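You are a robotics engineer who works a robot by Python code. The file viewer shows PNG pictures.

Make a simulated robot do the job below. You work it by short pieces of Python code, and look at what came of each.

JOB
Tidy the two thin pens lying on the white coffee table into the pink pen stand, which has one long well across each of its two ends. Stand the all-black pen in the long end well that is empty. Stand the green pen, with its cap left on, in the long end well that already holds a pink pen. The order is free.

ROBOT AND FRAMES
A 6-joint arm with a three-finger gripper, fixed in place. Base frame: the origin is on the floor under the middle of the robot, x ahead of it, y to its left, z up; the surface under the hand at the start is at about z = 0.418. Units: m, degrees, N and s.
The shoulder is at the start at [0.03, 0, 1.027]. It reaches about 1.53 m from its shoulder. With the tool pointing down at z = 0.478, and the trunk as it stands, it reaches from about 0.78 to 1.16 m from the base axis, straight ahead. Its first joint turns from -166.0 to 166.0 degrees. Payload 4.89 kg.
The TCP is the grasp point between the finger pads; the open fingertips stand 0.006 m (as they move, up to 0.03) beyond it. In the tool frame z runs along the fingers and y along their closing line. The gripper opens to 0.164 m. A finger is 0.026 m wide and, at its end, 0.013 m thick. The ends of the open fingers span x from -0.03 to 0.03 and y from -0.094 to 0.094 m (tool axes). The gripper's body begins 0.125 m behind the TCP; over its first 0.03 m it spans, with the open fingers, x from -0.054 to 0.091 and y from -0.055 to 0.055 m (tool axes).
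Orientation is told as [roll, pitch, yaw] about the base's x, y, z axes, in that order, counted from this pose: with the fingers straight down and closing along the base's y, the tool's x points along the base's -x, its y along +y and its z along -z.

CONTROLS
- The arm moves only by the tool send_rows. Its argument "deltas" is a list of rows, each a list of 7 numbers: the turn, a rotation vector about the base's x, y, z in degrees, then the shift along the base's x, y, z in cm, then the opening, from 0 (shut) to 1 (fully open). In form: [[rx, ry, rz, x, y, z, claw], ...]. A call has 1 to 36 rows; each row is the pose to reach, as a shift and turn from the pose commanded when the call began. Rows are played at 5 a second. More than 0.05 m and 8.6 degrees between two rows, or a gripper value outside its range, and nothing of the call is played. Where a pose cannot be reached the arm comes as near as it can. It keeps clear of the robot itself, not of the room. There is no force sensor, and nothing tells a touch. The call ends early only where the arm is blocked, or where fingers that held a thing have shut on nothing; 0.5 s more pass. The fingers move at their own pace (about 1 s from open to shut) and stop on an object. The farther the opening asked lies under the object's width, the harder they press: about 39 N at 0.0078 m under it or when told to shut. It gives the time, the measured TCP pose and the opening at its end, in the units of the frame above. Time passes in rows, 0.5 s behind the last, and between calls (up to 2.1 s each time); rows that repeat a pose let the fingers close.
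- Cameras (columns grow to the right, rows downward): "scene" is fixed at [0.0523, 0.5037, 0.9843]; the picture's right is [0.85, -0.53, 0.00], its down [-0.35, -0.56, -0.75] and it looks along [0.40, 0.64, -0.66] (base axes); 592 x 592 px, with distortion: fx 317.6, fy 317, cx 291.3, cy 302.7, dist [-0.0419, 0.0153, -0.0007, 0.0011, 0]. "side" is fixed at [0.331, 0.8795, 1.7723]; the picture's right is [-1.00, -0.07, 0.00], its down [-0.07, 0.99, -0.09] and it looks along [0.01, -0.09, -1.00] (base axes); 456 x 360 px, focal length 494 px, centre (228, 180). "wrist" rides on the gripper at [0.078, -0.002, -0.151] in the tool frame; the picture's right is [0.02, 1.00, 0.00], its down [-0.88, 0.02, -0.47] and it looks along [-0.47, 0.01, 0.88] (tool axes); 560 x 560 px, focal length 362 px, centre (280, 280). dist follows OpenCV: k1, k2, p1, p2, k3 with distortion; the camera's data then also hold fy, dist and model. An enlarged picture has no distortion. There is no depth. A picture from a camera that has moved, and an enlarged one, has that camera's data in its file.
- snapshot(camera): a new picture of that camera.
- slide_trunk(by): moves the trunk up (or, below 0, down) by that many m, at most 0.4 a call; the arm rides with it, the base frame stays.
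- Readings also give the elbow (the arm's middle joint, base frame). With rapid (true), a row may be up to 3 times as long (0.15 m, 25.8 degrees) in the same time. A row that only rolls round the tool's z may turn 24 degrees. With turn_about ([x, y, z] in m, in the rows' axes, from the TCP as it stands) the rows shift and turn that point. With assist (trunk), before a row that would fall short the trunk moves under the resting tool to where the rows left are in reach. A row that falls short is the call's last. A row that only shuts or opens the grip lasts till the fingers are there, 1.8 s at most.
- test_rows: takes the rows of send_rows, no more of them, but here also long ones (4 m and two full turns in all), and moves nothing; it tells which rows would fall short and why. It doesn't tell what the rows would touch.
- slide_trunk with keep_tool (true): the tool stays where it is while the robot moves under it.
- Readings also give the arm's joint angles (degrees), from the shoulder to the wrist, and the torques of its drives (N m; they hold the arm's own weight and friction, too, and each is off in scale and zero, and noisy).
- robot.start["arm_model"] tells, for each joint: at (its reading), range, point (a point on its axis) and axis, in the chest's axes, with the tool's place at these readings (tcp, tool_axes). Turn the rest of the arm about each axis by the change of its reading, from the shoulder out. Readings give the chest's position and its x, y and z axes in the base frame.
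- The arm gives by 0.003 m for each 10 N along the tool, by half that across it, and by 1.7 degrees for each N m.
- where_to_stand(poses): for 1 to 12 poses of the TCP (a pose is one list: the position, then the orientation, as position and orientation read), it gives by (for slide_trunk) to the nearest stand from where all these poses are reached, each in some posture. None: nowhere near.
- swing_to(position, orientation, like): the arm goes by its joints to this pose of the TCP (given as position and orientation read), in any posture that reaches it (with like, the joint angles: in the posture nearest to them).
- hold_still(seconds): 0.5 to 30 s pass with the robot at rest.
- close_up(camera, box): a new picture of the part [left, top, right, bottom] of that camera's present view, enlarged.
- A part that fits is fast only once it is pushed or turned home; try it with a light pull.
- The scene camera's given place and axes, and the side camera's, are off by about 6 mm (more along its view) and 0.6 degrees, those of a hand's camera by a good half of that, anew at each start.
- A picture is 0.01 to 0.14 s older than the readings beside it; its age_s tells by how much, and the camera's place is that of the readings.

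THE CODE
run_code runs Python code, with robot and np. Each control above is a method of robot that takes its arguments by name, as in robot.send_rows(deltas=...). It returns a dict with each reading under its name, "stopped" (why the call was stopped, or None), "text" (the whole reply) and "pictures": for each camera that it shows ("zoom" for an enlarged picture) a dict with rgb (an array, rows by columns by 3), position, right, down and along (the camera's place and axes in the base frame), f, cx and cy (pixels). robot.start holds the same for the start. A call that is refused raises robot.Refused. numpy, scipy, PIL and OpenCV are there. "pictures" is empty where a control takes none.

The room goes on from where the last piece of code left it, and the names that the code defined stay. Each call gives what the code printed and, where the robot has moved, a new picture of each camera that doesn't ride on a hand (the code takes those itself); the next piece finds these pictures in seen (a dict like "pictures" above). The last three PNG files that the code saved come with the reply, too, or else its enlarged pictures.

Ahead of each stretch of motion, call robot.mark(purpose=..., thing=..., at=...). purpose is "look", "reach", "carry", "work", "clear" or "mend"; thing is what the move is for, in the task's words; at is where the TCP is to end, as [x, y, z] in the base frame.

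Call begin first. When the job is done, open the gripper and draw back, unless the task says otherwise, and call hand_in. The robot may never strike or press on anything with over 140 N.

Request:
begin()

```text
The code runs in /workdir/runs/start0.
time: 0.0
position: [0.2563, 0.8348, 0.6463]
orientation: [0.1, 0.1, 0.1]
gripper_width: 0.1635
joint angles: [-74.8, 51.1, 0.0, 146.3, 0.0, 90.0, 74.8]
joint torques: [-1.09, -44.88, -3.4, -26.18, 0.61, -0.54, -0.85]
elbow: [0.1518, 0.4447, 1.3999]
trunk travel left (down, up): [-0.074, 0.316]
chest position: [0.0009, -0.0008, 1.0258]
chest axes: [[1.0, 0.0, 0.0], [0.0, 1.0, 0.0], [0.0, 0.0, 1.0]]
at 0 s; pictures: scene, side
```

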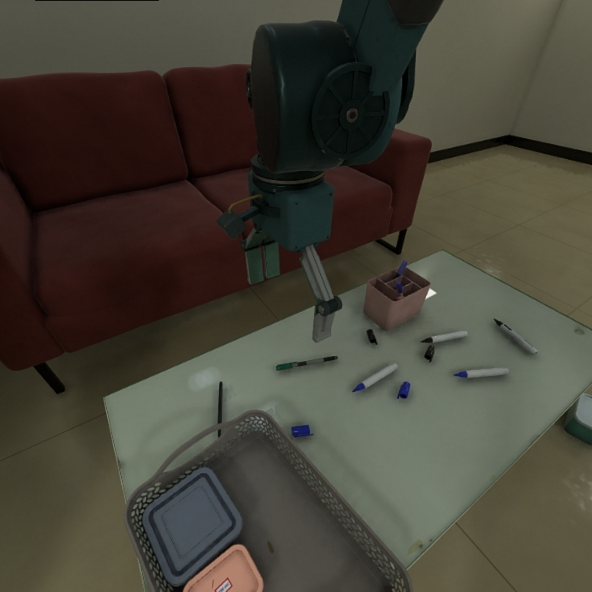

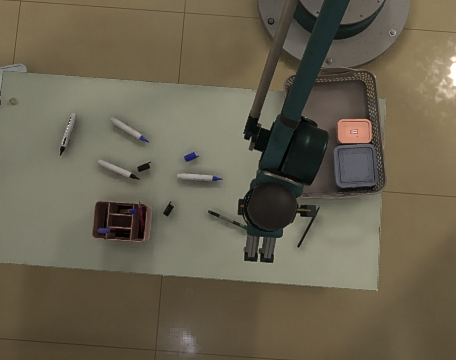

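```python
import json
print({k:v for k,v in robot.start.items() if k not in('pictures','text')})
print(robot.start['pictures'].keys())
from PIL import Image
def sv(p,name): Image.fromarray(np.asarray(p['rgb']).astype(np.uint8)).save(name)
r1=robot.close_up(camera='scene',box=[350,245,450,345]); print(r1['text']); Z1=r1['pictures']['zoom']; sv(Z1,'a.png')
r2=robot.close_up(camera='side',box=[82,180,162,260]); Z2=r2['pictures']['zoom']; sv(Z2,'b.png')
r3=robot.snapshot(camera='wrist'); W0=r3['pictures']['wrist']; sv(W0,'c.png')
for p in (Z1,Z2,W0): print({k:(v if k!='rgb' else v.shape) for k,v in p.items()})
```

```text
{'stopped': None, 'time': 0.0, 'position': [0.2563, 0.8348, 0.6463], 'orientation': [0.1, 0.1, 0.1], 'gripper_width': 0.1635, 'joint angles': [-74.8, 51.1, 0.0, 146.3, 0.0, 90.0, 74.8], 'joint torques': [-1.09, -44.88, -3.4, -26.18, 0.61, -0.54, -0.85], 'elbow': [0.1518, 0.4447, 1.3999], 'trunk travel left (down, up)': [-0.074, 0.316], 'chest position': [0.0009, -0.0008, 1.0258], 'chest axes': [[1.0, 0.0, 0.0], [0.0, 1.0, 0.0], [0.0, 0.0, 1.0]], 'arm_model': {'at': [-74.8, 51.11, 0.0, 146.3, 0.0, 90.0, 74.8], 'range': [[-164.0, 164.0], [-52.0, 84.0], [0.0, 0.0], [28.0, 167.0], [-164.0, 164.0], [-115.0, 115.0], [-172.0, 172.0]], 'point': [[0.03, 0.0, -0.178], [0.03, 0.0, 0.0], [0.0663, 0.1336, 0.1117], [0.151, 0.4453, 0.3722], [0.2306, 0.7383, -0.083], [0.2568, 0.8348, -0.083], [0.2568, 0.8348, -0.148]], 'axis': [[0.0, 0.0, -1.0], [0.0, 0.0, 0.0], [0.0, 0.0, 0.0], [0.0, 0.0, 0.0], [0.2622, 0.965, 0.0], [-0.965, 0.2622, -0.0001], [0.0001, 0.0, -1.0]], 'slides': [False, False, False, False, False, False, False], 'tcp': [0.2568, 0.8348, -0.38], 'tool_axes': [[-1.0, -0.0001, -0.0001], [-0.0001, 1.0, 0.0], [0.0001, 0.0, -1.0]]}}
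dict_keys(['scene', 'wrist', 'side'])
5.84 times; it has an f, cx and cy of its own
{'position': array([0.0523, 0.5037, 0.9843]), 'right': array([ 0.8466, -0.5322,  0.    ]), 'down': array([-0.3497, -0.5563, -0.7538]), 'along': array([ 0.4011,  0.6382, -0.6571]), 'f': 1855.1, 'cx': -343.3, 'cy': 340.9, 'age_s': 0.097, 'rgb': (592, 592, 3)}
{'position': array([0.331 , 0.8795, 1.7723]), 'right': array([-0.9973, -0.0741,  0.    ]), 'down': array([-0.0738,  0.9931, -0.0909]), 'along': array([ 0.0067, -0.0906, -0.9959]), 'f': 2225.5, 'cx': 705.0, 'cy': 0.0, 'age_s': 0.083, 'rgb': (360, 456, 3)}
{'position': array([0.1773, 0.8328, 0.7976]), 'right': array([-2.240e-02,  9.998e-01, -3.000e-04]), 'down': array([0.8811, 0.0199, 0.4726]), 'along': array([ 0.4725,  0.0104, -0.8813]), 'f': 361.6, 'cx': 280.0, 'cy': 280.0, 'age_s': 0.025, 'rgb': (560, 560, 3)}
at 0 s; pictures: a.png, b.png, c.png
```

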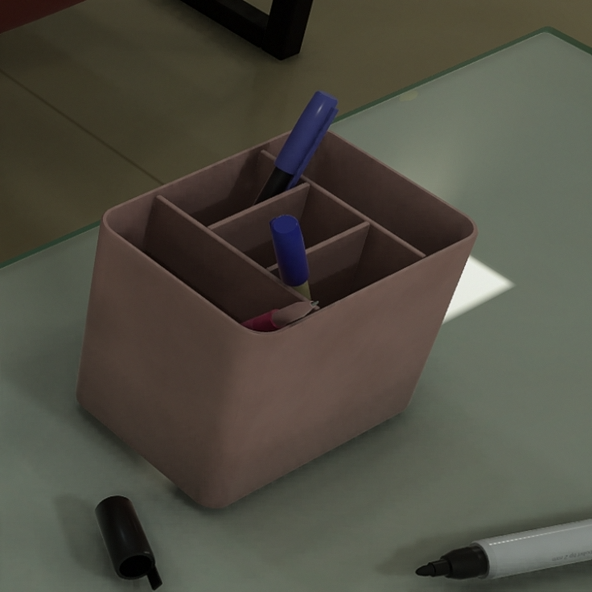

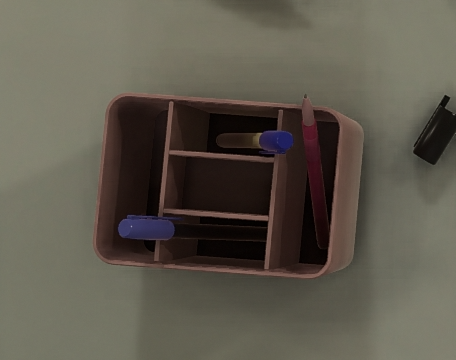

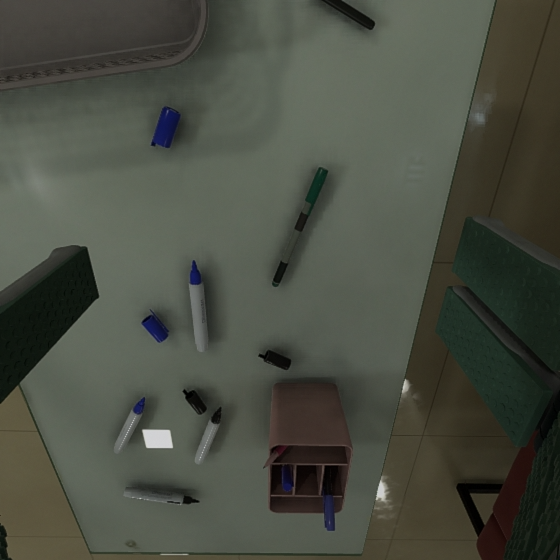

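```python
def cu(cam,box,name=None):
    p=robot.close_up(camera=cam,box=box)['pictures']['zoom']
    if name: sv(p,name)
    return p
G_sc=cu('scene',[265,320,350,405],'a.png')
B_sc=cu('scene',[180,370,260,450],'b.png')
GB_sd=cu('side',[200,180,330,280],'c.png')
```

```text
at 0 s; pictures: a.png, b.png, c.png
```

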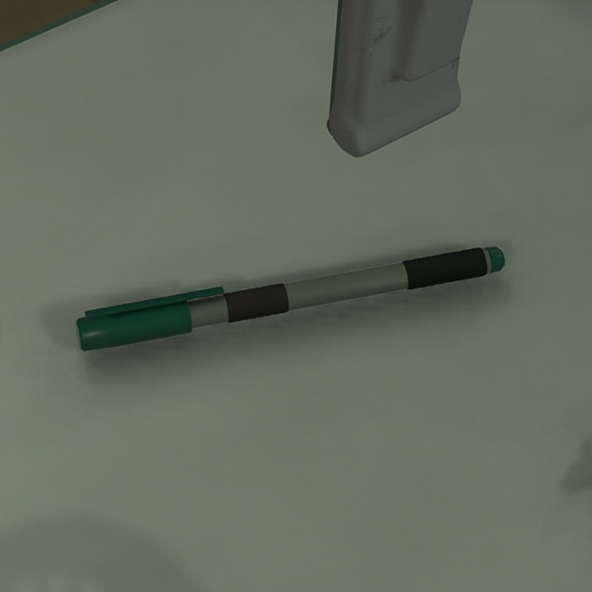

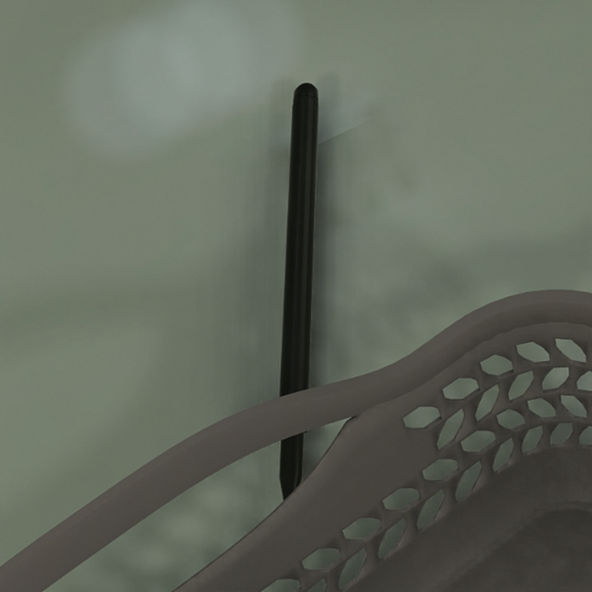

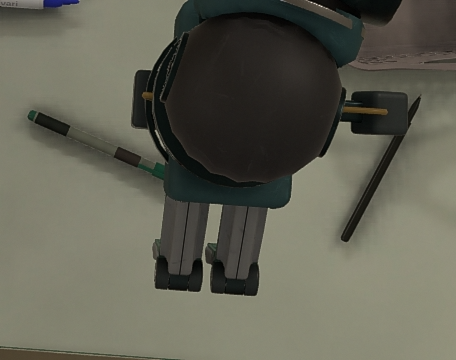

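```python
G_w=cu('wrist',[230,155,370,295],'a.png')
S_w=cu('wrist',[230,375,390,535],'b.png')
B_w=cu('wrist',[300,0,400,100],'c.png')
```

```text
at 0 s; pictures: a.png, b.png, c.png
```

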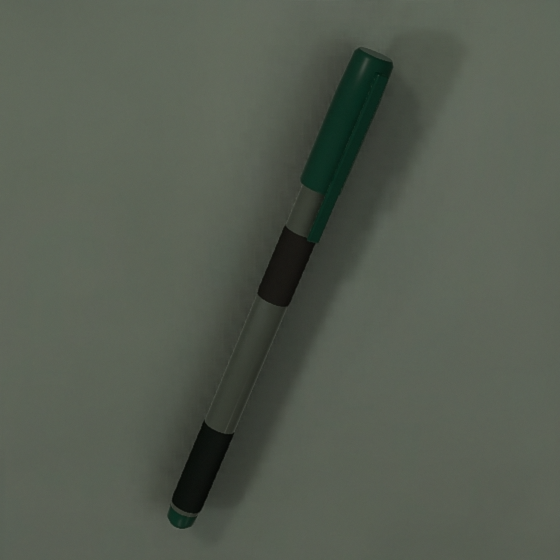

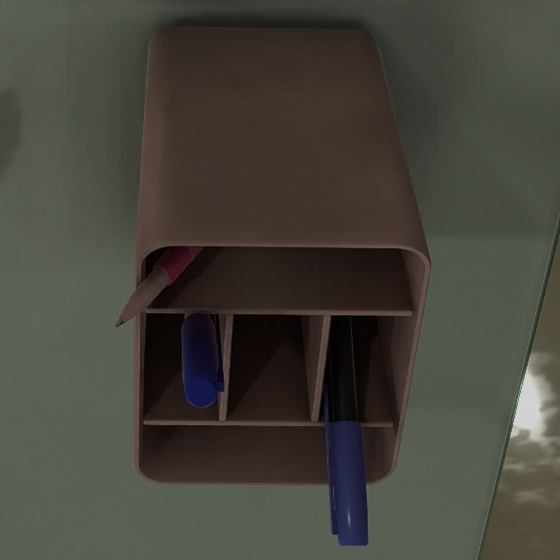

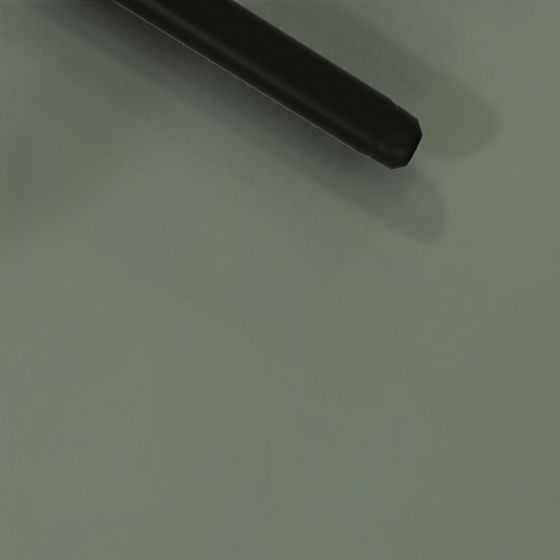

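```python
np.set_printoptions(precision=4,suppress=True)
def ray(p,u,v):
    d=np.array(p['along'])+(u-p['cx'])/p['f']*np.array(p['right'])+(v-p['cy'])/p.get('fy',p['f'])*np.array(p['down'])
    return np.array(p['position'],float),d/np.linalg.norm(d)
def onz(p,u,v,z):
    o,d=ray(p,u,v); return o+d*(z-o[2])/d[2]
def tri(*obs):
    A=np.zeros((3,3));b=np.zeros(3);rs=[ray(*o) for o in obs]
    for o,d in rs:
        M=np.eye(3)-np.outer(d,d);A+=M;b+=M@o
    x=np.linalg.solve(A,b)
    return x,[round(float(np.linalg.norm(np.cross(x-o,d)))*1000,1) for o,d in rs]
def proj(p,X):
    v=np.array(X)-p['position'];z=v@p['along']
    return np.array([p['cx']+p['f']*(v@p['right'])/z,p['cy']+p['f']*(v@p['down'])/z])
print('green tail',tri((G_sc,504,258),(GB_sd,28,115),(G_w,179,526)))
print([onz(*a,0.423) for a in ((G_sc,504,258),(GB_sd,28,115),(G_w,179,526))])
print('green cap',tri((G_sc,79,335),(G_w,375,53)))
print([onz(*a,0.424) for a in ((G_sc,79,335),(G_w,375,53))])
print('black tail',tri((B_sc,306,86),(GB_sd,345,240),(B_w,415,146)))
print([onz(*a,0.423) for a in ((B_sc,306,86),(GB_sd,345,240),(B_w,415,146))])
print('black tip',onz(GB_sd,421,94,0.423))
# stand: divider ends
names=['div1 -y','div1 +y','div2 -y','div2 +y','pink tip','blue1 top','blue2 top']
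obs=[((Z1,312,301),(Z2,280,111),(S_w,146,311)),((Z1,159,196),(Z2,267,268),(S_w,412,313)),((Z1,425,256),(Z2,171,102),(S_w,144,422)),((Z1,263,151),(Z2,157,261),(S_w,393,425)),((Z1,319,305),(Z2,305,94),(S_w,116,326)),((Z1,284,222),(Z2,286,142),(S_w,202,393)),((Z1,326,96),(Z2,124,228),(S_w,354,540))]
for n,o in zip(names,obs): print(n,tri(*o),tri(o[0],o[2]),tri(o[1],o[2]))
```

```text
green tail (array([0.3886, 0.8389, 0.4169]), [1.3, 7.6, 7.9])
[array([0.3836, 0.835 , 0.423 ]), array([0.3881, 0.8466, 0.423 ]), array([0.387 , 0.8312, 0.423 ])]
green cap (array([0.2484, 0.8776, 0.4296]), [0.4, 0.4])
[array([0.2507, 0.8812, 0.424 ]), array([0.2491, 0.8783, 0.424 ])]
black tail (array([0.1335, 0.9197, 0.4132]), [2.9, 5.4, 7.1])
[array([0.135 , 0.9133, 0.423 ]), array([0.1367, 0.9245, 0.423 ]), array([0.1303, 0.912 , 0.423 ])]
black tip [0.0846 0.8077 0.423 ]
div1 -y (array([0.5717, 0.8395, 0.5194]), [4.4, 6.5, 8.3]) (array([0.5542, 0.8312, 0.5327]), [2.2, 2.2]) (array([0.573 , 0.8388, 0.5219]), [7.0, 7.0])
div1 +y (array([0.574 , 0.9284, 0.5153]), [4.2, 5.5, 6.8]) (array([0.5609, 0.9191, 0.526 ]), [3.4, 3.4]) (array([0.5736, 0.9282, 0.5202]), [5.6, 5.6])
div2 -y (array([0.6346, 0.8384, 0.518 ]), [4.6, 6.9, 7.9]) (array([0.6189, 0.8308, 0.5288]), [3.3, 3.3]) (array([0.6343, 0.8386, 0.5229]), [6.8, 6.8])
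div2 +y (array([0.6356, 0.9284, 0.5164]), [4.8, 6.2, 7.5]) (array([0.6199, 0.9183, 0.5275]), [3.8, 3.8]) (array([0.6348, 0.9283, 0.522 ]), [6.1, 6.1])
pink tip (array([0.5571, 0.8287, 0.5335]), [4.5, 7.0, 7.8]) (array([0.5447, 0.8217, 0.5431]), [3.4, 3.4]) (array([0.5566, 0.8291, 0.5388]), [6.8, 6.8])
blue1 top (array([0.5617, 0.8565, 0.5528]), [4.1, 6.8, 7.7]) (array([0.5479, 0.8484, 0.5629]), [2.9, 2.9]) (array([0.5616, 0.8566, 0.5571]), [6.8, 6.8])
blue2 top (array([0.6459, 0.9111, 0.5507]), [5.0, 5.5, 7.4]) (array([0.6274, 0.901 , 0.562 ]), [3.3, 3.3]) (array([0.6461, 0.9107, 0.5552]), [5.8, 5.8])
at 0 s; pictures: none, as the robot has not moved
```

```python
from scipy.spatial.transform import Rotation as Rot
R0=np.diag([-1.,1,-1])
def Rm(o): return Rot.from_euler('xyz',o,degrees=True).as_matrix()@R0
def eul(R): return Rot.from_matrix(R@R0.T).as_euler('xyz',degrees=True)
M_w=cu('wrist',[125,250,305,430],'a.png')
M_sc=cu('scene',[340,315,450,425],'b.png')
M_sd=cu('side',[120,130,235,221],'c.png')
M2_w=cu('wrist',[100,385,240,525]); C_w=cu('wrist',[120,80,214,174])
FL_w=cu('wrist',[20,230,120,330]); FR_w=cu('wrist',[420,205,560,345])
for poses in ([[0.27,0.87,0.449,0,0,-19],[0.555,0.89,0.59,0,-75,90]],[[0.1,0.83,0.449,0,0,66],[0.65,0.86,0.57,0,-80,90]],[[0.125,0.895,0.449,0,0,-114]]):
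    print(robot.where_to_stand(poses=poses)['text'])
print(Rm([0,-75,90]))
```

```text
by: 0.0
by: 0.0
by: 0.0
[[-0.     -1.      0.    ]
 [-0.2588  0.      0.9659]
 [-0.9659  0.     -0.2588]]
at 0 s; pictures: scene, side, a.png, b.png, c.png
```

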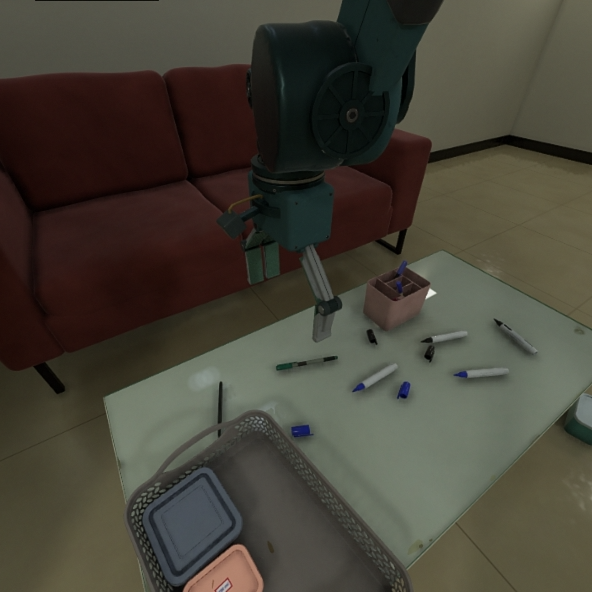

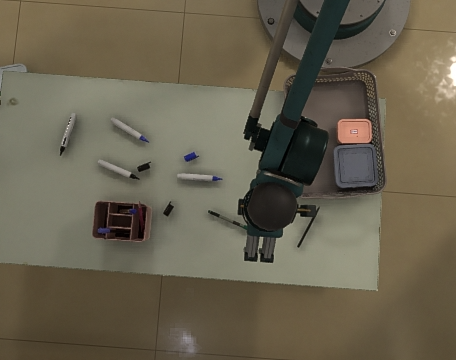

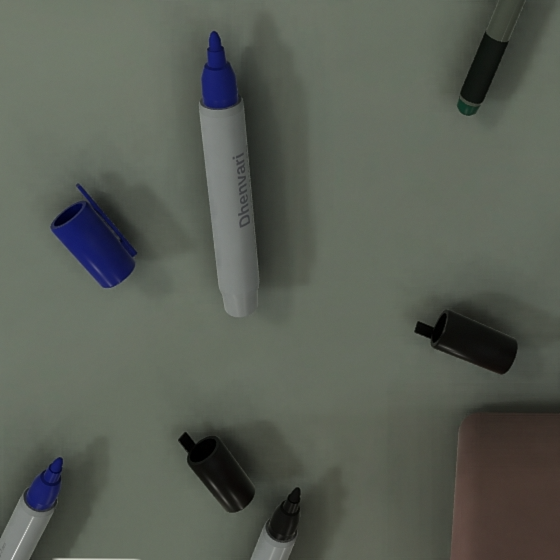

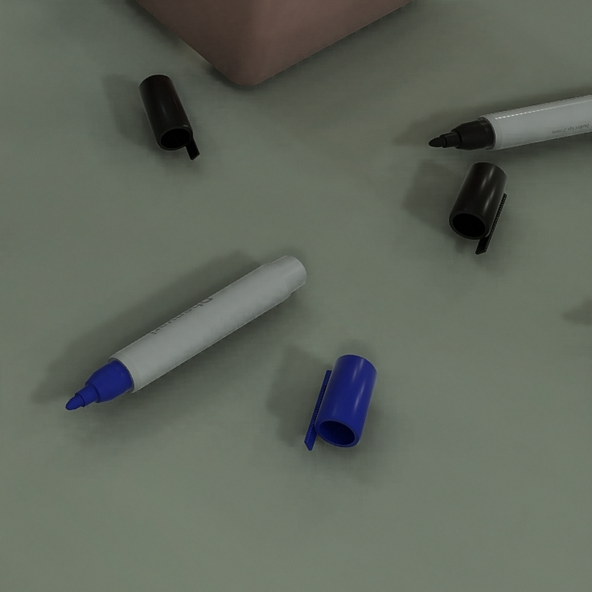

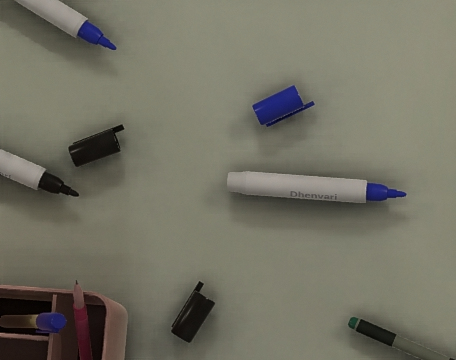

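```python
H_sc=cu('scene',[205,190,365,350],'a.png')
sv(FL_w,'b.png'); sv(FR_w,'c.png')
H_sd=cu('side',[225,190,325,270])
P0=np.array(robot.start['position']);RS=Rm(robot.start['orientation'])
for q in ([0.013,-0.0818,0.006],[-0.013,-0.0818,0.006],[0.013,-0.094,0.006],[-0.013,-0.094,0.006]):
    print(q,proj(H_sc,P0+RS@q),proj(FL_w,P0+RS@q))
for q in ([0.03,0.0818,0.006],[0.004,0.0818,0.006],[-0.004,0.0818,0.006],[-0.03,0.0818,0.006]):
    print(q,proj(H_sc,P0+RS@q),proj(FR_w,P0+RS@q))
```

```text
[0.013, -0.0818, 0.006] [393.0716 552.943 ] [483.6968  67.9441]
[-0.013, -0.0818, 0.006] [445.6447 527.5347] [543.7416 337.7026]
[0.013, -0.094, 0.006] [411.0235 572.691 ] [337.0413  65.0171]
[-0.013, -0.094, 0.006] [464.0698 546.4124] [407.0844 335.1204]
[0.03, 0.0818, 0.006] [168.5126 351.8968] [176.3692  36.9378]
[0.004, 0.0818, 0.006] [216.2443 334.528 ] [119.9822 244.9289]
[-0.004, 0.0818, 0.006] [230.5794 329.3117] [104.1987 303.1483]
[-0.03, 0.0818, 0.006] [276.0731 312.7572] [ 57.2345 476.3817]
at 0 s; pictures: a.png, b.png, c.png
```

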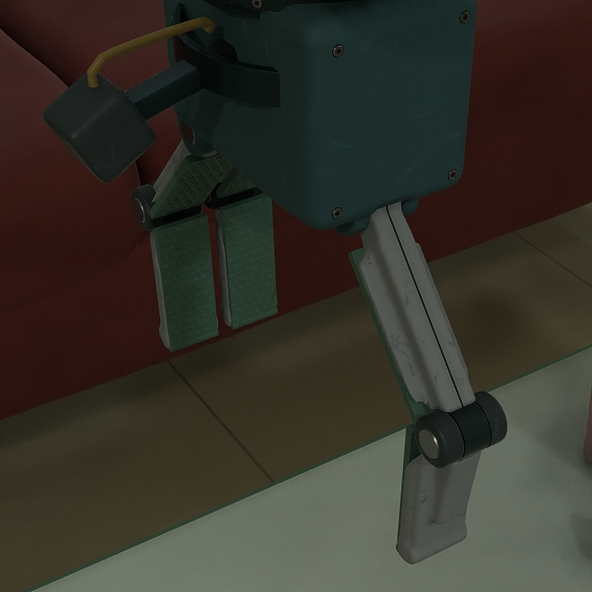

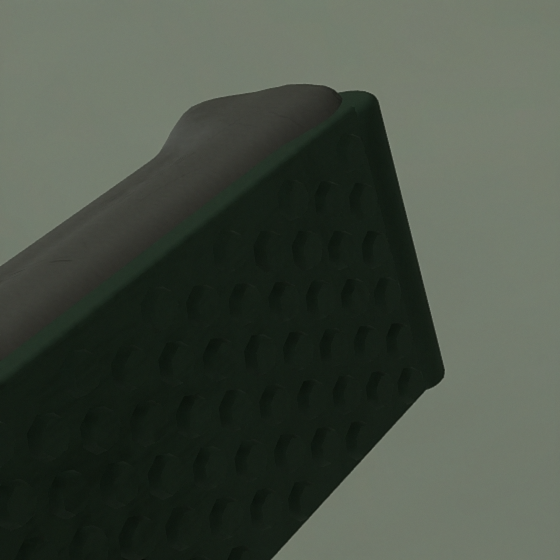

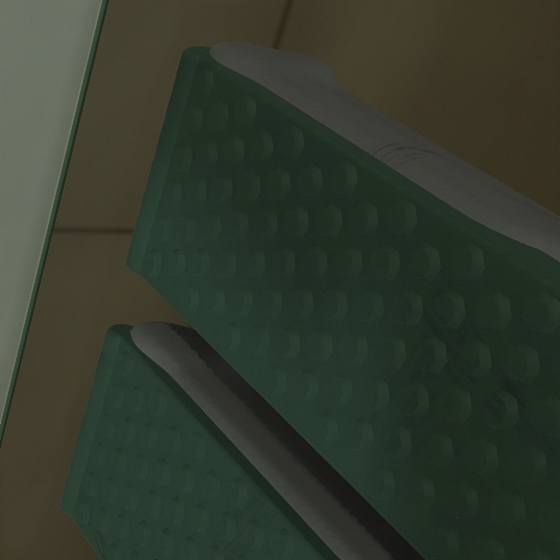

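```python
from scipy.optimize import least_squares
def tag(p,cam,rd=None):
    p['cam']=cam
    if rd is not None: p['P']=np.array(rd['position']);p['R']=Rm(rd['orientation'])
    return p
for p in (Z1,G_sc,B_sc,M_sc,H_sc): tag(p,'scene',robot.start)
for p in (Z2,GB_sd,M_sd,H_sd): tag(p,'side',robot.start)
for p in (W0,G_w,S_w,B_w,M_w,M2_w,C_w,FL_w,FR_w): tag(p,'wrist',robot.start)
CAL={c:np.zeros(7) for c in ('scene','side','wrist')}
def cor(p,cal=None):
    c=(cal or CAL)[p['cam']]
    A=np.array([p['right'],p['down'],p['along']]).T
    A2=A@Rot.from_rotvec(c[3:6]).as_matrix()
    return dict(position=p['position']+A@c[:3],right=A2[:,0],down=A2[:,1],along=A2[:,2],f=p['f']*(1+c[6]),cx=p['cx'],cy=p['cy'])
PTS={n:list(o) for n,o in zip(names,obs)}
PTS.update({'gtail':[(G_sc,504,258),(GB_sd,28,115),(G_w,179,526),(M_sd,349,322)],
'gcap':[(G_sc,80,335),(G_w,375,53)],
'btail':[(B_sc,306,90),(GB_sd,345,240),(B_w,413,145)],
'm1tip':[(M_w,214,31),(M_sc,66,408),(M_sd,407,195)],
'm2tip':[(M_w,298,488),(M_sc,429,144),(M_sd,79,195)],
'm3tip':[(M_w,61,458),(M_sd,117,49)],
'clip1':[(M_w,79,185),(M_sc,308,447),(M_sd,314,103)],
'clip2':[(M_w,416,327),(M_sc,196,157),(M_sd,202,283)],
'clip3':[(M_w,182,436),(M_sc,480,253),(M_sd,123,127)],
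})
TOOL=[(FL_w,378,90,[0.013,-0.0818,0.006]),(FL_w,446,382,[-0.013,-0.0818,0.006]),
(FR_w,186,46,[0.03,0.0818,0.006]),(FR_w,126,267,[0.004,0.0818,0.006]),(FR_w,109,325,[-0.004,0.0818,0.006]),(FR_w,60,505,[-0.03,0.0818,0.006]),
(H_sc,171,351,[0.03,0.0818,0.006]),(H_sc,219,335,[0.004,0.0818,0.006]),(H_sc,232,330,[-0.004,0.0818,0.006]),(H_sc,278,314,[-0.03,0.0818,0.006]),
(H_sc,412,566,[0.013,-0.094,0.006]),(H_sc,468,539,[-0.013,-0.094,0.006])]
ZP={'gtail':(0.423,0.002),'gcap':(0.424,0.002),'btail':(0.4225,0.002),'m1tip':(0.427,0.003),'m2tip':(0.427,0.003)}
def bundle(verbose=True,fs=0.005):
    global CAL,X
    ks=list(PTS);cs=list(CAL)
    x0=np.concatenate([CAL[c] for c in cs]+[tri(*[(cor(p),u,v) for p,u,v in PTS[k]])[0] for k in ks])
    def un(x): return {c:x[7*i:7*i+7] for i,c in enumerate(cs)},{k:x[21+3*i:24+3*i] for i,k in enumerate(ks)}
    def res(x):
        cal,Xs=un(x);r=[]
        for c in cs:
            s=0.6 if c=='wrist' else 1
            r+=list(cal[c]/np.array([.005*s,.005*s,.012*s,.008*s,.008*s,.008*s,fs]))
        for k in ks:
            for p,u,v in PTS[k]: r+=list((proj(cor(p,cal),Xs[k])-[u,v])/(1.5 if p['cam']!='wrist' else 2.5))
            if k in ZP: r.append((Xs[k][2]-ZP[k][0])/ZP[k][1])
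        for p,u,v,q in TOOL: r+=list((proj(cor(p,cal),p['P']+p['R']@q)-[u,v])/(4 if p['cam']!='wrist' else 7))
        return np.array(r)
    s=least_squares(res,x0,x_scale=0.005,loss='soft_l1',f_scale=2)
    CAL,X=un(s.x)
    if verbose:
        print('cost',s.cost)
        for c in cs: print(c,CAL[c][:3]*1000,np.degrees(CAL[c][3:6]),CAL[c][6])
        for k in ks: print(k,X[k],[np.round(proj(cor(p),X[k])-[u,v],1).tolist() for p,u,v in PTS[k]])
        print([np.round(proj(cor(p),p['P']+p['R']@q)-[u,v],1).tolist() for p,u,v,q in TOOL])
bundle()
```

```text
cost 14.141594887478659
scene [-0.7694  3.3844 -3.9521] [ 0.3003 -0.0179  0.2446] 0.00022935724524105104
side [ 1.5695 -0.2281  6.3502] [ 0.3909  0.1803 -0.0412] 0.001413469963161417
wrist [ 3.2789 -2.5193  9.4103] [0.116  0.1365 0.098 ] 0.0009121931881382982
div1 -y [0.5654 0.837  0.5193] [[2.1, 1.8], [2.6, 1.6], [3.7, 3.3]]
div1 +y [0.5666 0.9239 0.5169] [[-0.5, -0.2], [-0.3, 0.4], [-1.7, 0.1]]
div2 -y [0.6288 0.8356 0.5167] [[-0.2, -0.1], [-0.1, -0.1], [-0.2, -0.1]]
div2 +y [0.6282 0.924  0.517 ] [[-0.9, -0.6], [-0.7, -0.6], [-1.1, -0.8]]
pink tip [0.5518 0.826  0.5323] [[-0.3, -0.9], [-0.5, -0.4], [-0.9, -1.8]]
blue1 top [0.556  0.8535 0.552 ] [[-0.4, 0.5], [-0.2, -0.6], [0.8, 1.0]]
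blue2 top [0.6391 0.9073 0.5502] [[0.6, 0.8], [0.6, 1.1], [0.1, 1.3]]
gtail [0.3828 0.8356 0.4222] [[-0.1, -0.6], [-0.1, -0.8], [0.4, -1.3], [-0.5, -0.6]]
gcap [0.249  0.8814 0.4245] [[-0.6, 0.4], [-0.1, 1.4]]
btail [0.1327 0.9142 0.4219] [[0.0, -0.3], [-0.3, 0.8], [-0.8, -0.4]]
m1tip [0.3493 0.7461 0.4263] [[0.3, -0.4], [0.2, -0.2], [0.2, -0.2]]
m2tip [0.5738 0.7633 0.4266] [[-0.1, -0.4], [0.3, -0.2], [0.2, 0.2]]
m3tip [0.5571 0.6604 0.4271] [[-0.4, -0.1], [-0.1, 0.2]]
clip1 [0.4187 0.6865 0.4203] [[-0.0, -0.7], [0.1, -0.2], [-0.1, -0.2]]
clip2 [0.4856 0.8164 0.421 ] [[0.2, -0.7], [-0.2, -0.2], [-0.4, -0.6]]
clip3 [0.5489 0.713  0.4205] [[0.6, -1.2], [0.4, -0.4], [0.2, -0.3]]
[[-0.4, 2.9], [2.4, -5.5], [0.3, 0.4], [0.3, -1.4], [0.6, 1.6], [0.1, 2.5], [0.3, 1.1], [-0.5, -0.2], [0.7, -0.4], [-0.2, -0.9], [1.3, 2.6], [-2.2, 3.5]]
at 0 s; pictures: none, as the robot has not moved
```

```python
def T(*o): return tri(*[(cor(p),u,v) for p,u,v in o])
def OZ(p,u,v,z): return onz(cor(p),u,v,z)
for z in (0.518,0.522,0.526):
    print(z,'near rim: side',OZ(Z2,336,190,z),'wrist',OZ(S_w,285,245,z),'scene',OZ(Z1,175,277,z))
    print(z,'far rim: side',OZ(Z2,100,180,z),'wrist',OZ(S_w,260,483,z),'scene',OZ(Z1,400,173,z))
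zr=0.522
for u,v in ((340,130),(330,260),(320,109),(130,94),(107,112),(95,245),(115,265),(310,278)): print((u,v),OZ(Z2,u,v,zr))
print('pink bottom',OZ(Z2,323,247,0.426))
for n,(u,v) in dict(capend=(375,55),capL=(301,182),capR=(333,195),barL=(258,293),barR=(288,305),tailL=(172,503),tailR=(199,514),clipend=(314,241),cliptop=(384,70)).items(): print(n,OZ(G_w,u,v,0.4235))
print('black tip',OZ(GB_sd,421,94,0.422),'width',OZ(B_sc,286,250,0.422)-OZ(B_sc,313,250,0.422),OZ(B_sc,291,480,0.422))
K_sc=tag(cu('scene',[115,385,285,555],'a.png'),'scene');K_sd=tag(cu('side',[290,165,390,244],'b.png'),'side')
```

```text
0.518 near rim: side [0.5319 0.8778 0.518 ] wrist [0.532  0.8798 0.518 ] scene [0.5322 0.8791 0.518 ]
0.518 far rim: side [0.6636 0.882  0.518 ] wrist [0.6633 0.8788 0.518 ] scene [0.6641 0.8793 0.518 ]
0.522 near rim: side [0.5312 0.8778 0.522 ] wrist [0.5267 0.8791 0.522 ] scene [0.528  0.8759 0.522 ]
0.522 far rim: side [0.6625 0.882  0.522 ] wrist [0.6561 0.8782 0.522 ] scene [0.6588 0.8761 0.522 ]
0.526 near rim: side [0.5306 0.8778 0.526 ] wrist [0.5215 0.8785 0.526 ] scene [0.5239 0.8726 0.526 ]
0.526 far rim: side [0.6614 0.882  0.526 ] wrist [0.649  0.8776 0.526 ] scene [0.6535 0.8728 0.526 ]
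(340, 130) [0.532  0.8444 0.522 ]
(330, 260) [0.531  0.9165 0.522 ]
(320, 109) [0.5442 0.8336 0.522 ]
(130, 94) [0.6507 0.8332 0.522 ]
(107, 112) [0.6624 0.8441 0.522 ]
(95, 245) [0.6616 0.918  0.522 ]
(115, 265) [0.6495 0.9281 0.522 ]
(310, 278) [0.5412 0.9272 0.522 ]
pink bottom [0.5515 0.9121 0.426 ]
capend [0.2494 0.8816 0.4235]
capL [0.2813 0.8652 0.4235]
capR [0.2845 0.8736 0.4235]
barL [0.3114 0.8554 0.4235]
barR [0.3146 0.8635 0.4235]
tailL [0.3751 0.8334 0.4235]
tailR [0.3785 0.8412 0.4235]
clipend [0.2968 0.8694 0.4235]
cliptop [0.2529 0.8841 0.4235]
black tip [0.0807 0.7974 0.422 ] width [-0.0062  0.004   0.    ] [0.0837 0.8069 0.422 ]
at 0 s; pictures: a.png, b.png
```

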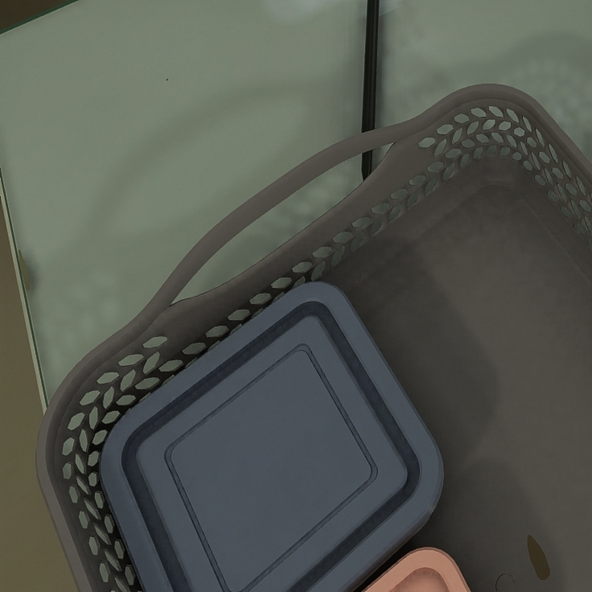

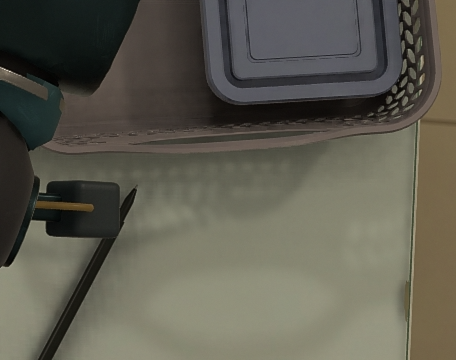

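```python
from scipy.interpolate import PchipInterpolator
print('handle',T((K_sc,270,195),(K_sd,240,147)),'corner',T((K_sc,490,85),(K_sd,45,148)))
CMD=dict(p=np.array([0.2565,0.8348,0.6462]),R=Rm([0,0,0]),g=1.0)
def mkrows(way,vmax=0.035,wmax=7.0,nmin=3,g_by=1.0):
    # way: list of [x,y,z,roll,pitch,yaw,opening(m)]
    W=np.array([list(CMD['p'])+list(CMD.get('e',[0,0,0]))+[CMD['g']*0.164]]+[list(w) for w in way],float)
    d=[max(np.linalg.norm(b[:3]-a[:3])/vmax,np.degrees(Rot.from_matrix(Rm(b[3:6])@Rm(a[3:6]).T).magnitude())/wmax,1e-3) for a,b in zip(W,W[1:])]
    s=np.r_[0,np.cumsum(d)];f=PchipInterpolator(s,W)
    n=max(nmin,int(np.ceil(s[-1]))+2)
    while True:
        v=np.ones(n)
        v[0]=v[-1]=0.35
        if n>3: v[1]=v[-2]=0.7
        Q=f(np.cumsum(v)/v.sum()*s[-1]);QQ=np.vstack([W[0],Q])
        ok=all(np.linalg.norm(b[:3]-a[:3])<0.048 and np.degrees(Rot.from_matrix(Rm(b[3:6])@Rm(a[3:6]).T).magnitude())<8.4 for a,b in zip(QQ,QQ[1:]))
        if ok: break
        n+=1
    rows=[[float(t) for t in list(Rot.from_matrix(Rm(q[3:6])@CMD['R'].T).as_rotvec(degrees=True))+list((q[:3]-CMD['p'])*100)+[np.clip(q[6]/0.164,0,1)]] for q in Q]
    return rows,Q
def go(way,assist=None,**k):
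    global RD
    rows,Q=mkrows(way,**k)
    RD=robot.send_rows(deltas=rows,**({'assist':assist} if assist else {}))
    q=Q[-1];CMD.update(p=q[:3].copy(),R=Rm(q[3:6]),e=list(q[3:6]),g=float(np.clip(q[6]/0.164,0,1)))
    print(len(rows),'rows;',RD['stopped']);print(RD['text']);return RD
def longrows(poses): return [[float(t) for t in list(Rot.from_matrix(Rm(q[3:6])@CMD['R'].T).as_rotvec(degrees=True))+list((np.array(q[:3])-CMD['p'])*100)+[0.2]] for q in poses]
plan=[[0.27,0.874,0.449,0,0,-19],[0.29,0.875,0.56,0,0,-19],[0.42,0.89,0.68,0,-36,45],[0.541,0.92,0.68,0,-72,90],[0.541,0.905,0.568,0,-72,90],[0.541,0.87,0.64,0,-72,90],[0.3,0.86,0.62,0,-30,78],[0.095,0.83,0.52,0,0,66],[0.095,0.83,0.449,0,0,66],[0.1,0.84,0.58,0,0,66],[0.4,0.86,0.67,0,-40,80],[0.646,0.87,0.66,0,-80,90],[0.646,0.86,0.562,0,-80,90]]
print(robot.test_rows(deltas=longrows(plan))['text'])
print(robot.where_to_stand(poses=plan[:1]+plan[2:])['text'])
```

```text
handle (array([0.0377, 0.777 , 0.5006]), [1.0, 1.0]) corner (array([0.1487, 0.7828, 0.4856]), [3.3, 3.3])
every row is in reach
by: 0.0
at 0 s; pictures: scene, side
```

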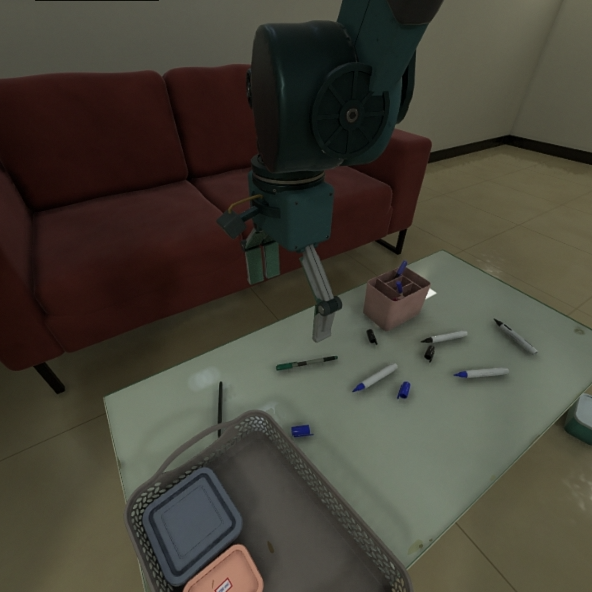

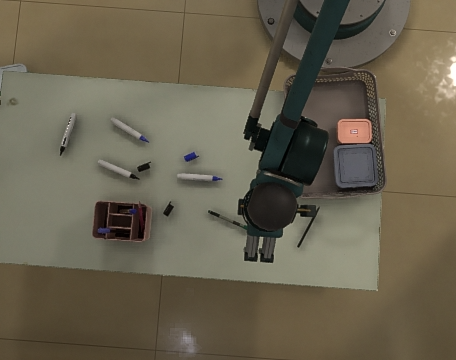

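```python
ug=X['gtail']-X['gcap'];ug[2]=0;Lg=np.linalg.norm(ug);ug/=Lg;yg=np.degrees(np.arctan2(ug[1],ug[0]))
gg=X['gcap']+0.025*ug;print(gg,yg,Lg)
robot.mark(purpose='reach',thing='green pen',at=[float(gg[0]),float(gg[1]),0.449])
go([[gg[0],gg[1],0.478,0,0,yg,0.03]])
def CU(cam,box,name=None): return tag(cu(cam,[int(b) for b in box],name),cam,RD)
W1=tag(robot.snapshot(camera='wrist')['pictures']['wrist'],'wrist',RD);sv(W1,'a.png')
G1_sc=CU('scene',[245,295,345,395],'b.png')
G1_w=CU('wrist',[200,150,360,310],'c.png')
```

```text
[0.2727 0.8733 0.4245] -18.895153897581707 0.14142484530161062
7 rows; None
time: 1.9
position: [0.2739, 0.8733, 0.4796]
orientation: [-0.1, -0.1, -19.0]
gripper_width: 0.0302
joint angles: [-74.5, 67.1, 0.0, 151.5, -0.1, 90.1, 93.4]
joint torques: [-0.28, -49.23, -2.2, -24.08, 0.68, -1.09, -0.64]
elbow: [0.1779, 0.5276, 1.2577]
joints allow a turn about the tool's z of: [70.0, -260.0]
trunk travel left (down, up): [-0.074, 0.316]
chest position: [0.0009, -0.0008, 1.0259]
chest axes: [[1.0, 0.0, 0.0], [0.0, 1.0, 0.0], [0.0, 0.0, 1.0]]
at 2 s; pictures: scene, side, a.png, b.png, c.png
```

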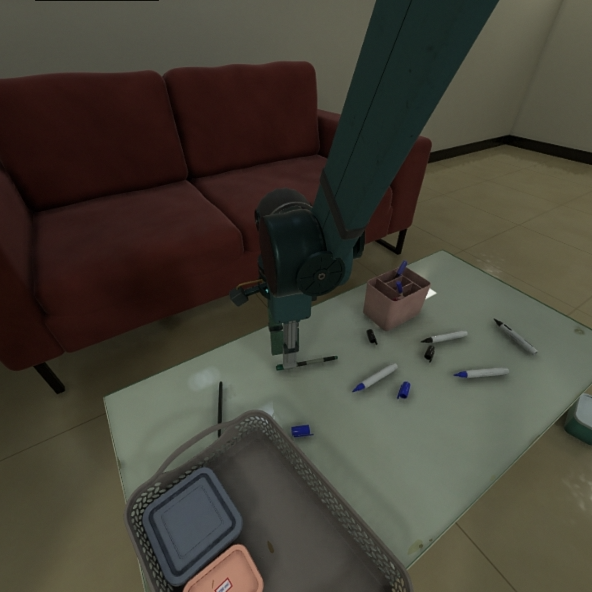

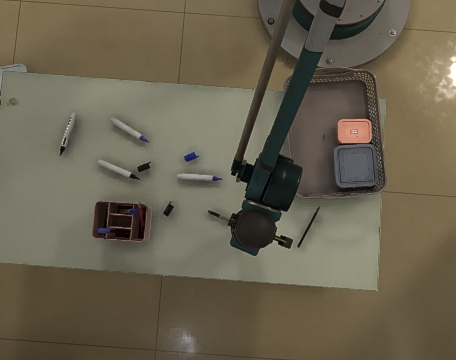

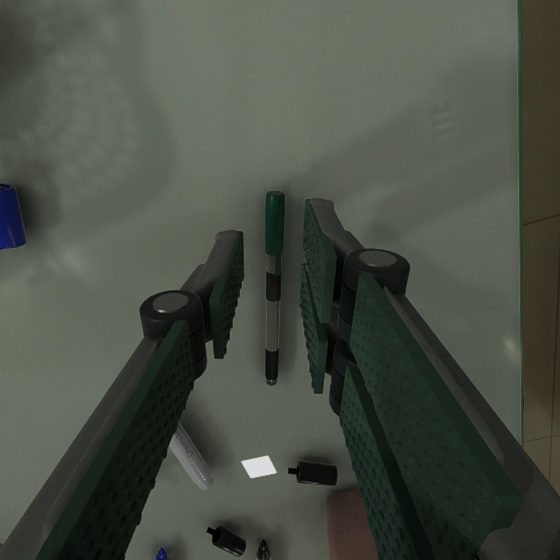

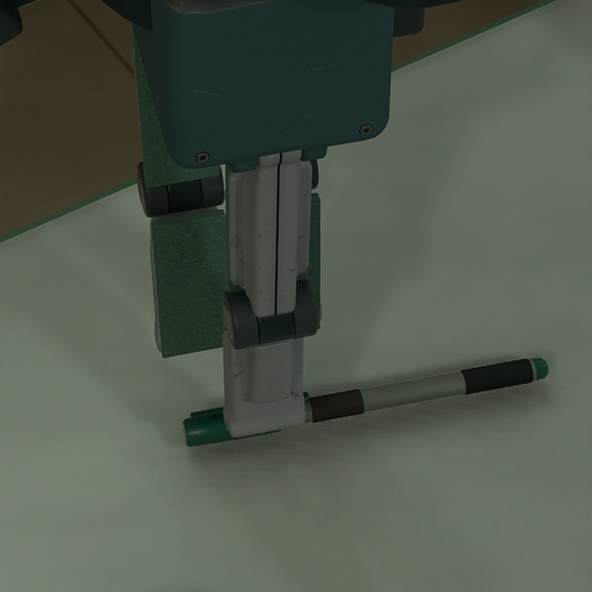

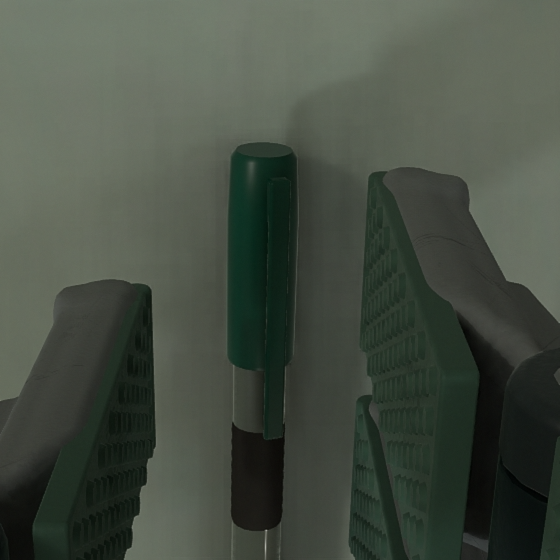

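```python
def tool(p,Xw): return p['R'].T@(Xw-p['P'])
# pose of the tool from the wrist picture itself
camT=tool(W0,W0['position']);AT=W0['R'].T@np.array([W0['right'],W0['down'],W0['along']]).T
def wpose(p):
    R=np.array([p['right'],p['down'],p['along']]).T@AT.T; return p['position']-R@camT,R
Pw,Rw=wpose(G1_w);print(Pw,eul(Rw))
f1,e=T((G1_sc,163,358),(G1_w,369,172));print('finger corner',f1,e,tool(G1_w,f1))
for z in (0.027,0.03):
  for q in ([0.03,0.0151,z],[0.004,0.0151,z],[0.013,-0.0151,z],[-0.013,-0.0151,z],[0.013,-0.028,z],[-0.013,-0.028,z]):
    Xw=G1_w['P']+G1_w['R']@q;print(q,proj(cor(G1_sc),Xw),proj(cor(G1_w),Xw))
print('cap end',T((G1_w,264,150),(G_sc,80,335),(G_w,375,53)),OZ(G1_w,264,150,0.4245))
print('tail',OZ(W1,271,385,0.4222),T((W1,271,385),(G_sc,504,258)))
print('clipend',T((G1_w,273,438),(G_sc,223,290),(G_w,314,241)))
B_sd=CU('side',[275,197,351,257],'a.png')
```

```text
[0.2748 0.8726 0.4787] [  0.0225  -0.0772 -18.8988]
finger corner [0.2502 0.8965 0.4518] [0.8, 0.8] [0.03   0.0143 0.0277]
[0.03, 0.0151, 0.027] [164.3482 353.9641] [374.3191 168.0646]
[0.004, 0.0151, 0.027] [233.7632 341.0902] [363.9809 346.7668]
[0.013, -0.0151, 0.027] [227.2152 409.4467] [152.1053 283.4341]
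[-0.013, -0.0151, 0.027] [298.227  395.8307] [156.5489 447.4957]
[0.013, -0.028, 0.027] [234.9995 438.0777] [ 59.8498 281.6071]
[-0.013, -0.028, 0.027] [306.9855 424.0719] [ 70.2671 445.9331]
[0.03, 0.0151, 0.03] [164.7072 359.2806] [372.807  162.0663]
[0.004, 0.0151, 0.03] [233.9231 346.409 ] [362.7171 338.6086]
[0.013, -0.0151, 0.03] [227.4    414.7551] [153.9202 275.9957]
[-0.013, -0.0151, 0.03] [298.2034 401.1437] [158.187 438.276]
[0.013, -0.028, 0.03] [235.1638 443.3778] [ 63.0225 274.1886]
[-0.013, -0.028, 0.03] [306.9356 429.3778] [ 73.0939 436.7268]
cap end (array([0.2495, 0.8814, 0.4246]), [1.1, 0.3, 0.8]) [0.2506 0.8814 0.4245]
tail [0.3853 0.834  0.4222] (array([0.3823, 0.8346, 0.4244]), [0.8, 0.8])
clipend (array([0.2949, 0.8685, 0.4307]), [1.0, 0.7, 0.5])
at 2 s; pictures: a.png
```

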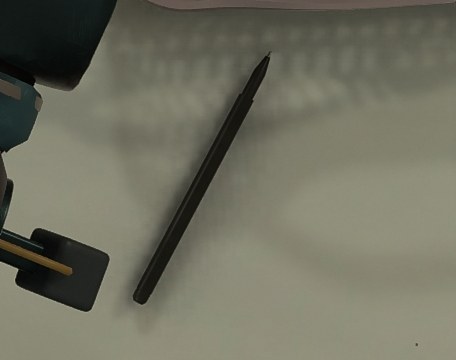

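```python
def ontool(p,u,v,ax,val):
    o,d=ray(cor(p),u,v);o=tool(p,o);d=p['R'].T@d;return o+d*(val-o[ax])/d[ax]
b=ontool(H_sc,188,133,0,0.033);k=ontool(H_sc,139,209,0,0.033);k2=ontool(H_sc,428,444,0,0.016)
print(b,k,k2,np.linalg.norm(k-b))
print(ontool(W1,170,302,0,0.016),ontool(W1,377,259,0,0.033))
L=np.linalg.norm(k-b)
for w in (0.1635,0.05,0.03,0.02,0.009,0.006):
    a=k[1]-(0.1635-w)/2-b[1];print(w,0.006+b[2]+np.sqrt(L*L-a*a)-k[2])
bt=OZ(B_sd,270,52,0.4225);be=OZ(B_sd,139,302,0.4225);print(bt,be,np.linalg.norm(bt-be),OZ(B_sd,247,97,0.4225))
```

```text
[ 0.033   0.0367 -0.1299] [ 0.033  0.094 -0.068] [ 0.016  -0.1005 -0.0664] 0.08435157998741391
[ 0.016  -0.0317 -0.0446] [ 0.033   0.0299 -0.0468]
0.1635 0.006000000000000005
0.05 0.028472134327691523
0.03 0.02794611073852514
0.02 0.027231862565802928
0.009 0.026087501059119403
0.006 0.025708294832460538
[0.0808 0.7979 0.4225] [0.1331 0.9142 0.4225] 0.1275400093355692 [0.09   0.819  0.4225]
at 2 s; pictures: none, as the robot has not moved
```

```python
robot.mark(purpose='reach',thing='green pen',at=[float(gg[0]),float(gg[1]),0.4455])
def go2(way,grip,**k):
    global RD
    rows,Q=mkrows(way,**k)
    rows.append(rows[-1][:6]+[grip/0.164])
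    RD=robot.send_rows(deltas=rows)
    q=Q[-1];CMD.update(p=q[:3].copy(),R=Rm(q[3:6]),e=list(q[3:6]),g=grip/0.164)
    print(len(rows),'rows;',RD['stopped']);print(RD['text'])
go2([[gg[0],gg[1],0.4455,0,0,yg,0.022]],0.004)
G2_sc=CU('scene',[255,315,345,405],'a.png')
G2_w=CU('wrist',[160,185,400,425],'b.png')
```

```text
4 rows; None
time: 3.5
position: [0.2719, 0.8737, 0.4462]
orientation: [0.0, -0.1, -19.0]
gripper_width: 0.0105
joint angles: [-74.5, 69.9, 0.0, 152.8, -0.1, 90.0, 93.5]
joint torques: [-2.2, -49.96, -2.12, -21.78, 0.82, -0.31, -1.0]
elbow: [0.1787, 0.5367, 1.2336]
joints allow a turn about the tool's z of: [70.0, -260.0]
trunk travel left (down, up): [-0.074, 0.316]
chest position: [0.0009, -0.0008, 1.0258]
chest axes: [[1.0, 0.0, 0.0], [0.0, 1.0, 0.0], [0.0, 0.0, 1.0]]
at 3 s; pictures: scene, side, a.png, b.png
```

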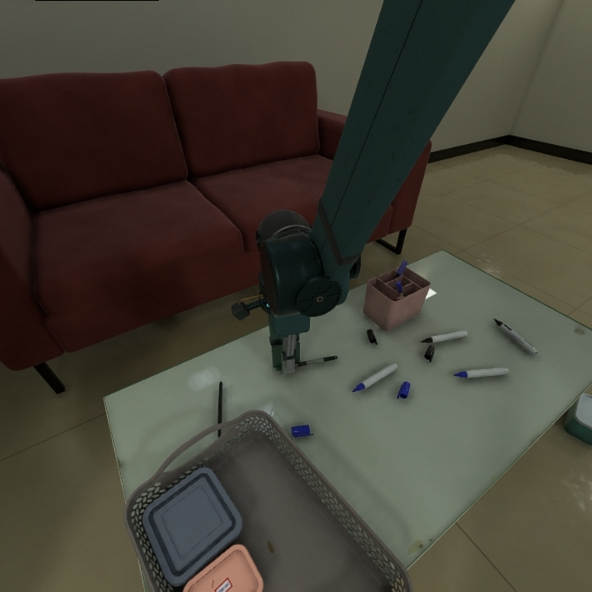

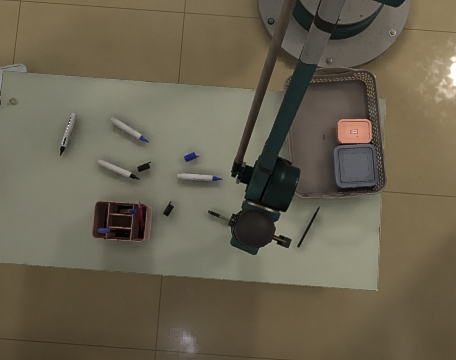

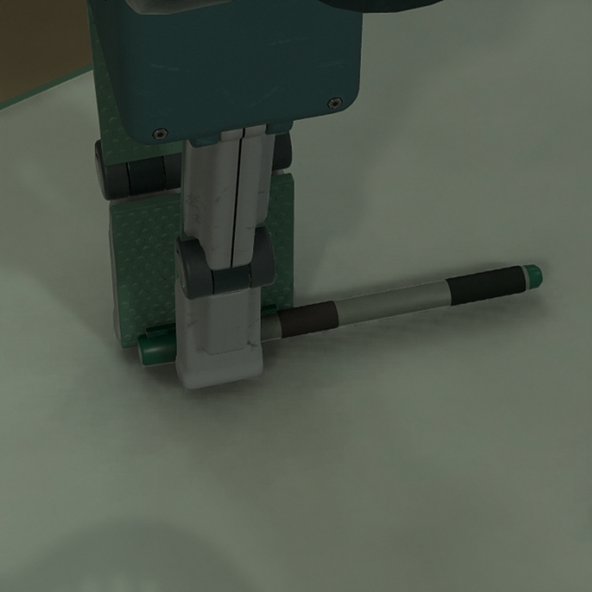

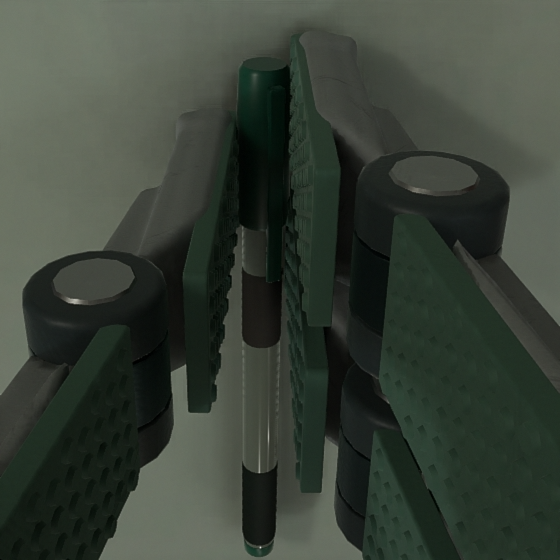

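```python
tail_t=np.array([-0.1165,0,0.0235]);oG=[0,71,-90]
hov=np.array([0.541,0.905,0.54])-Rm(oG)@tail_t;print(hov,Rm(oG))
wayG=[[0.278,0.875,0.50,0,0,yg-2,0.004],[0.37,0.905,0.63,0,36,-55,0.004],[0.49,0.918,0.668,0,64,-83,0.004],[*hov,*oG,0.004]]
rows,Q=mkrows(wayG)
for q in Q: print(q[:6],q[:3]+Rm(q[3:6])@tail_t)
fin=np.array([0.541,0.894,0.46])-Rm(oG)@tail_t
print(robot.test_rows(deltas=rows+longrows([[*fin,*oG]]))['text'])
```

```text
[0.541  0.9207 0.6578] [[-0.      1.     -0.    ]
 [ 0.3256  0.      0.9455]
 [ 0.9455  0.     -0.3256]]
[  0.2733   0.8735   0.4578   0.       0.     -19.1464] [0.3834 0.8353 0.4343]
[  0.2754   0.8742   0.4816   0.       0.     -19.916 ] [0.3849 0.8345 0.4581]
[  0.2797   0.8756   0.5081   0.       0.1452 -21.5528] [0.388  0.8328 0.4843]
[  0.2866   0.8782   0.5306   0.       2.0473 -24.3222] [0.392  0.8306 0.503 ]
[  0.2961   0.882    0.5515   0.       5.7692 -28.1637] [0.3962 0.8284 0.5164]
[  0.3077   0.8865   0.5706   0.      10.8213 -32.7956] [0.4002 0.8269 0.5257]
[  0.3209   0.8913   0.5879   0.      16.7136 -37.9365] [0.4036 0.8268 0.5319]
[  0.3352   0.8961   0.6032   0.      22.9566 -43.3046] [0.4066 0.8288 0.5361]
[  0.3502   0.9005   0.6163   0.      29.0604 -48.6185] [0.41   0.8327 0.5392]
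[  0.3654   0.9041   0.6272   0.      34.5353 -53.5966] [0.4145 0.8376 0.5418]
[  0.3807   0.9068   0.6362   0.      39.2272 -58.1621] [0.4205 0.8428 0.5444]
[  0.3972   0.9092   0.645    0.      43.8602 -62.7547] [0.4282 0.849  0.5474]
[  0.4152   0.9114   0.6532   0.      48.4772 -67.3766] [0.4381 0.8564 0.5504]
[  0.4347   0.9135   0.66     0.      53.064  -71.9948] [0.4505 0.8647 0.5528]
[  0.456    0.9154   0.665    0.      57.6067 -76.5763] [0.4659 0.874  0.5541]
[  0.4793   0.9172   0.6677   0.      62.0914 -81.0881] [0.4846 0.8839 0.5538]
[  0.5061   0.919    0.6663   0.      66.4919 -85.4919] [0.5081 0.8942 0.5501]
[  0.5291   0.9202   0.6609   0.      69.5042 -88.5042] [0.5296 0.9014 0.5436]
[  0.541    0.9207   0.6578   0.      71.     -90.    ] [0.541 0.905 0.54 ]
every row is in reach
at 3 s; pictures: scene, side
```

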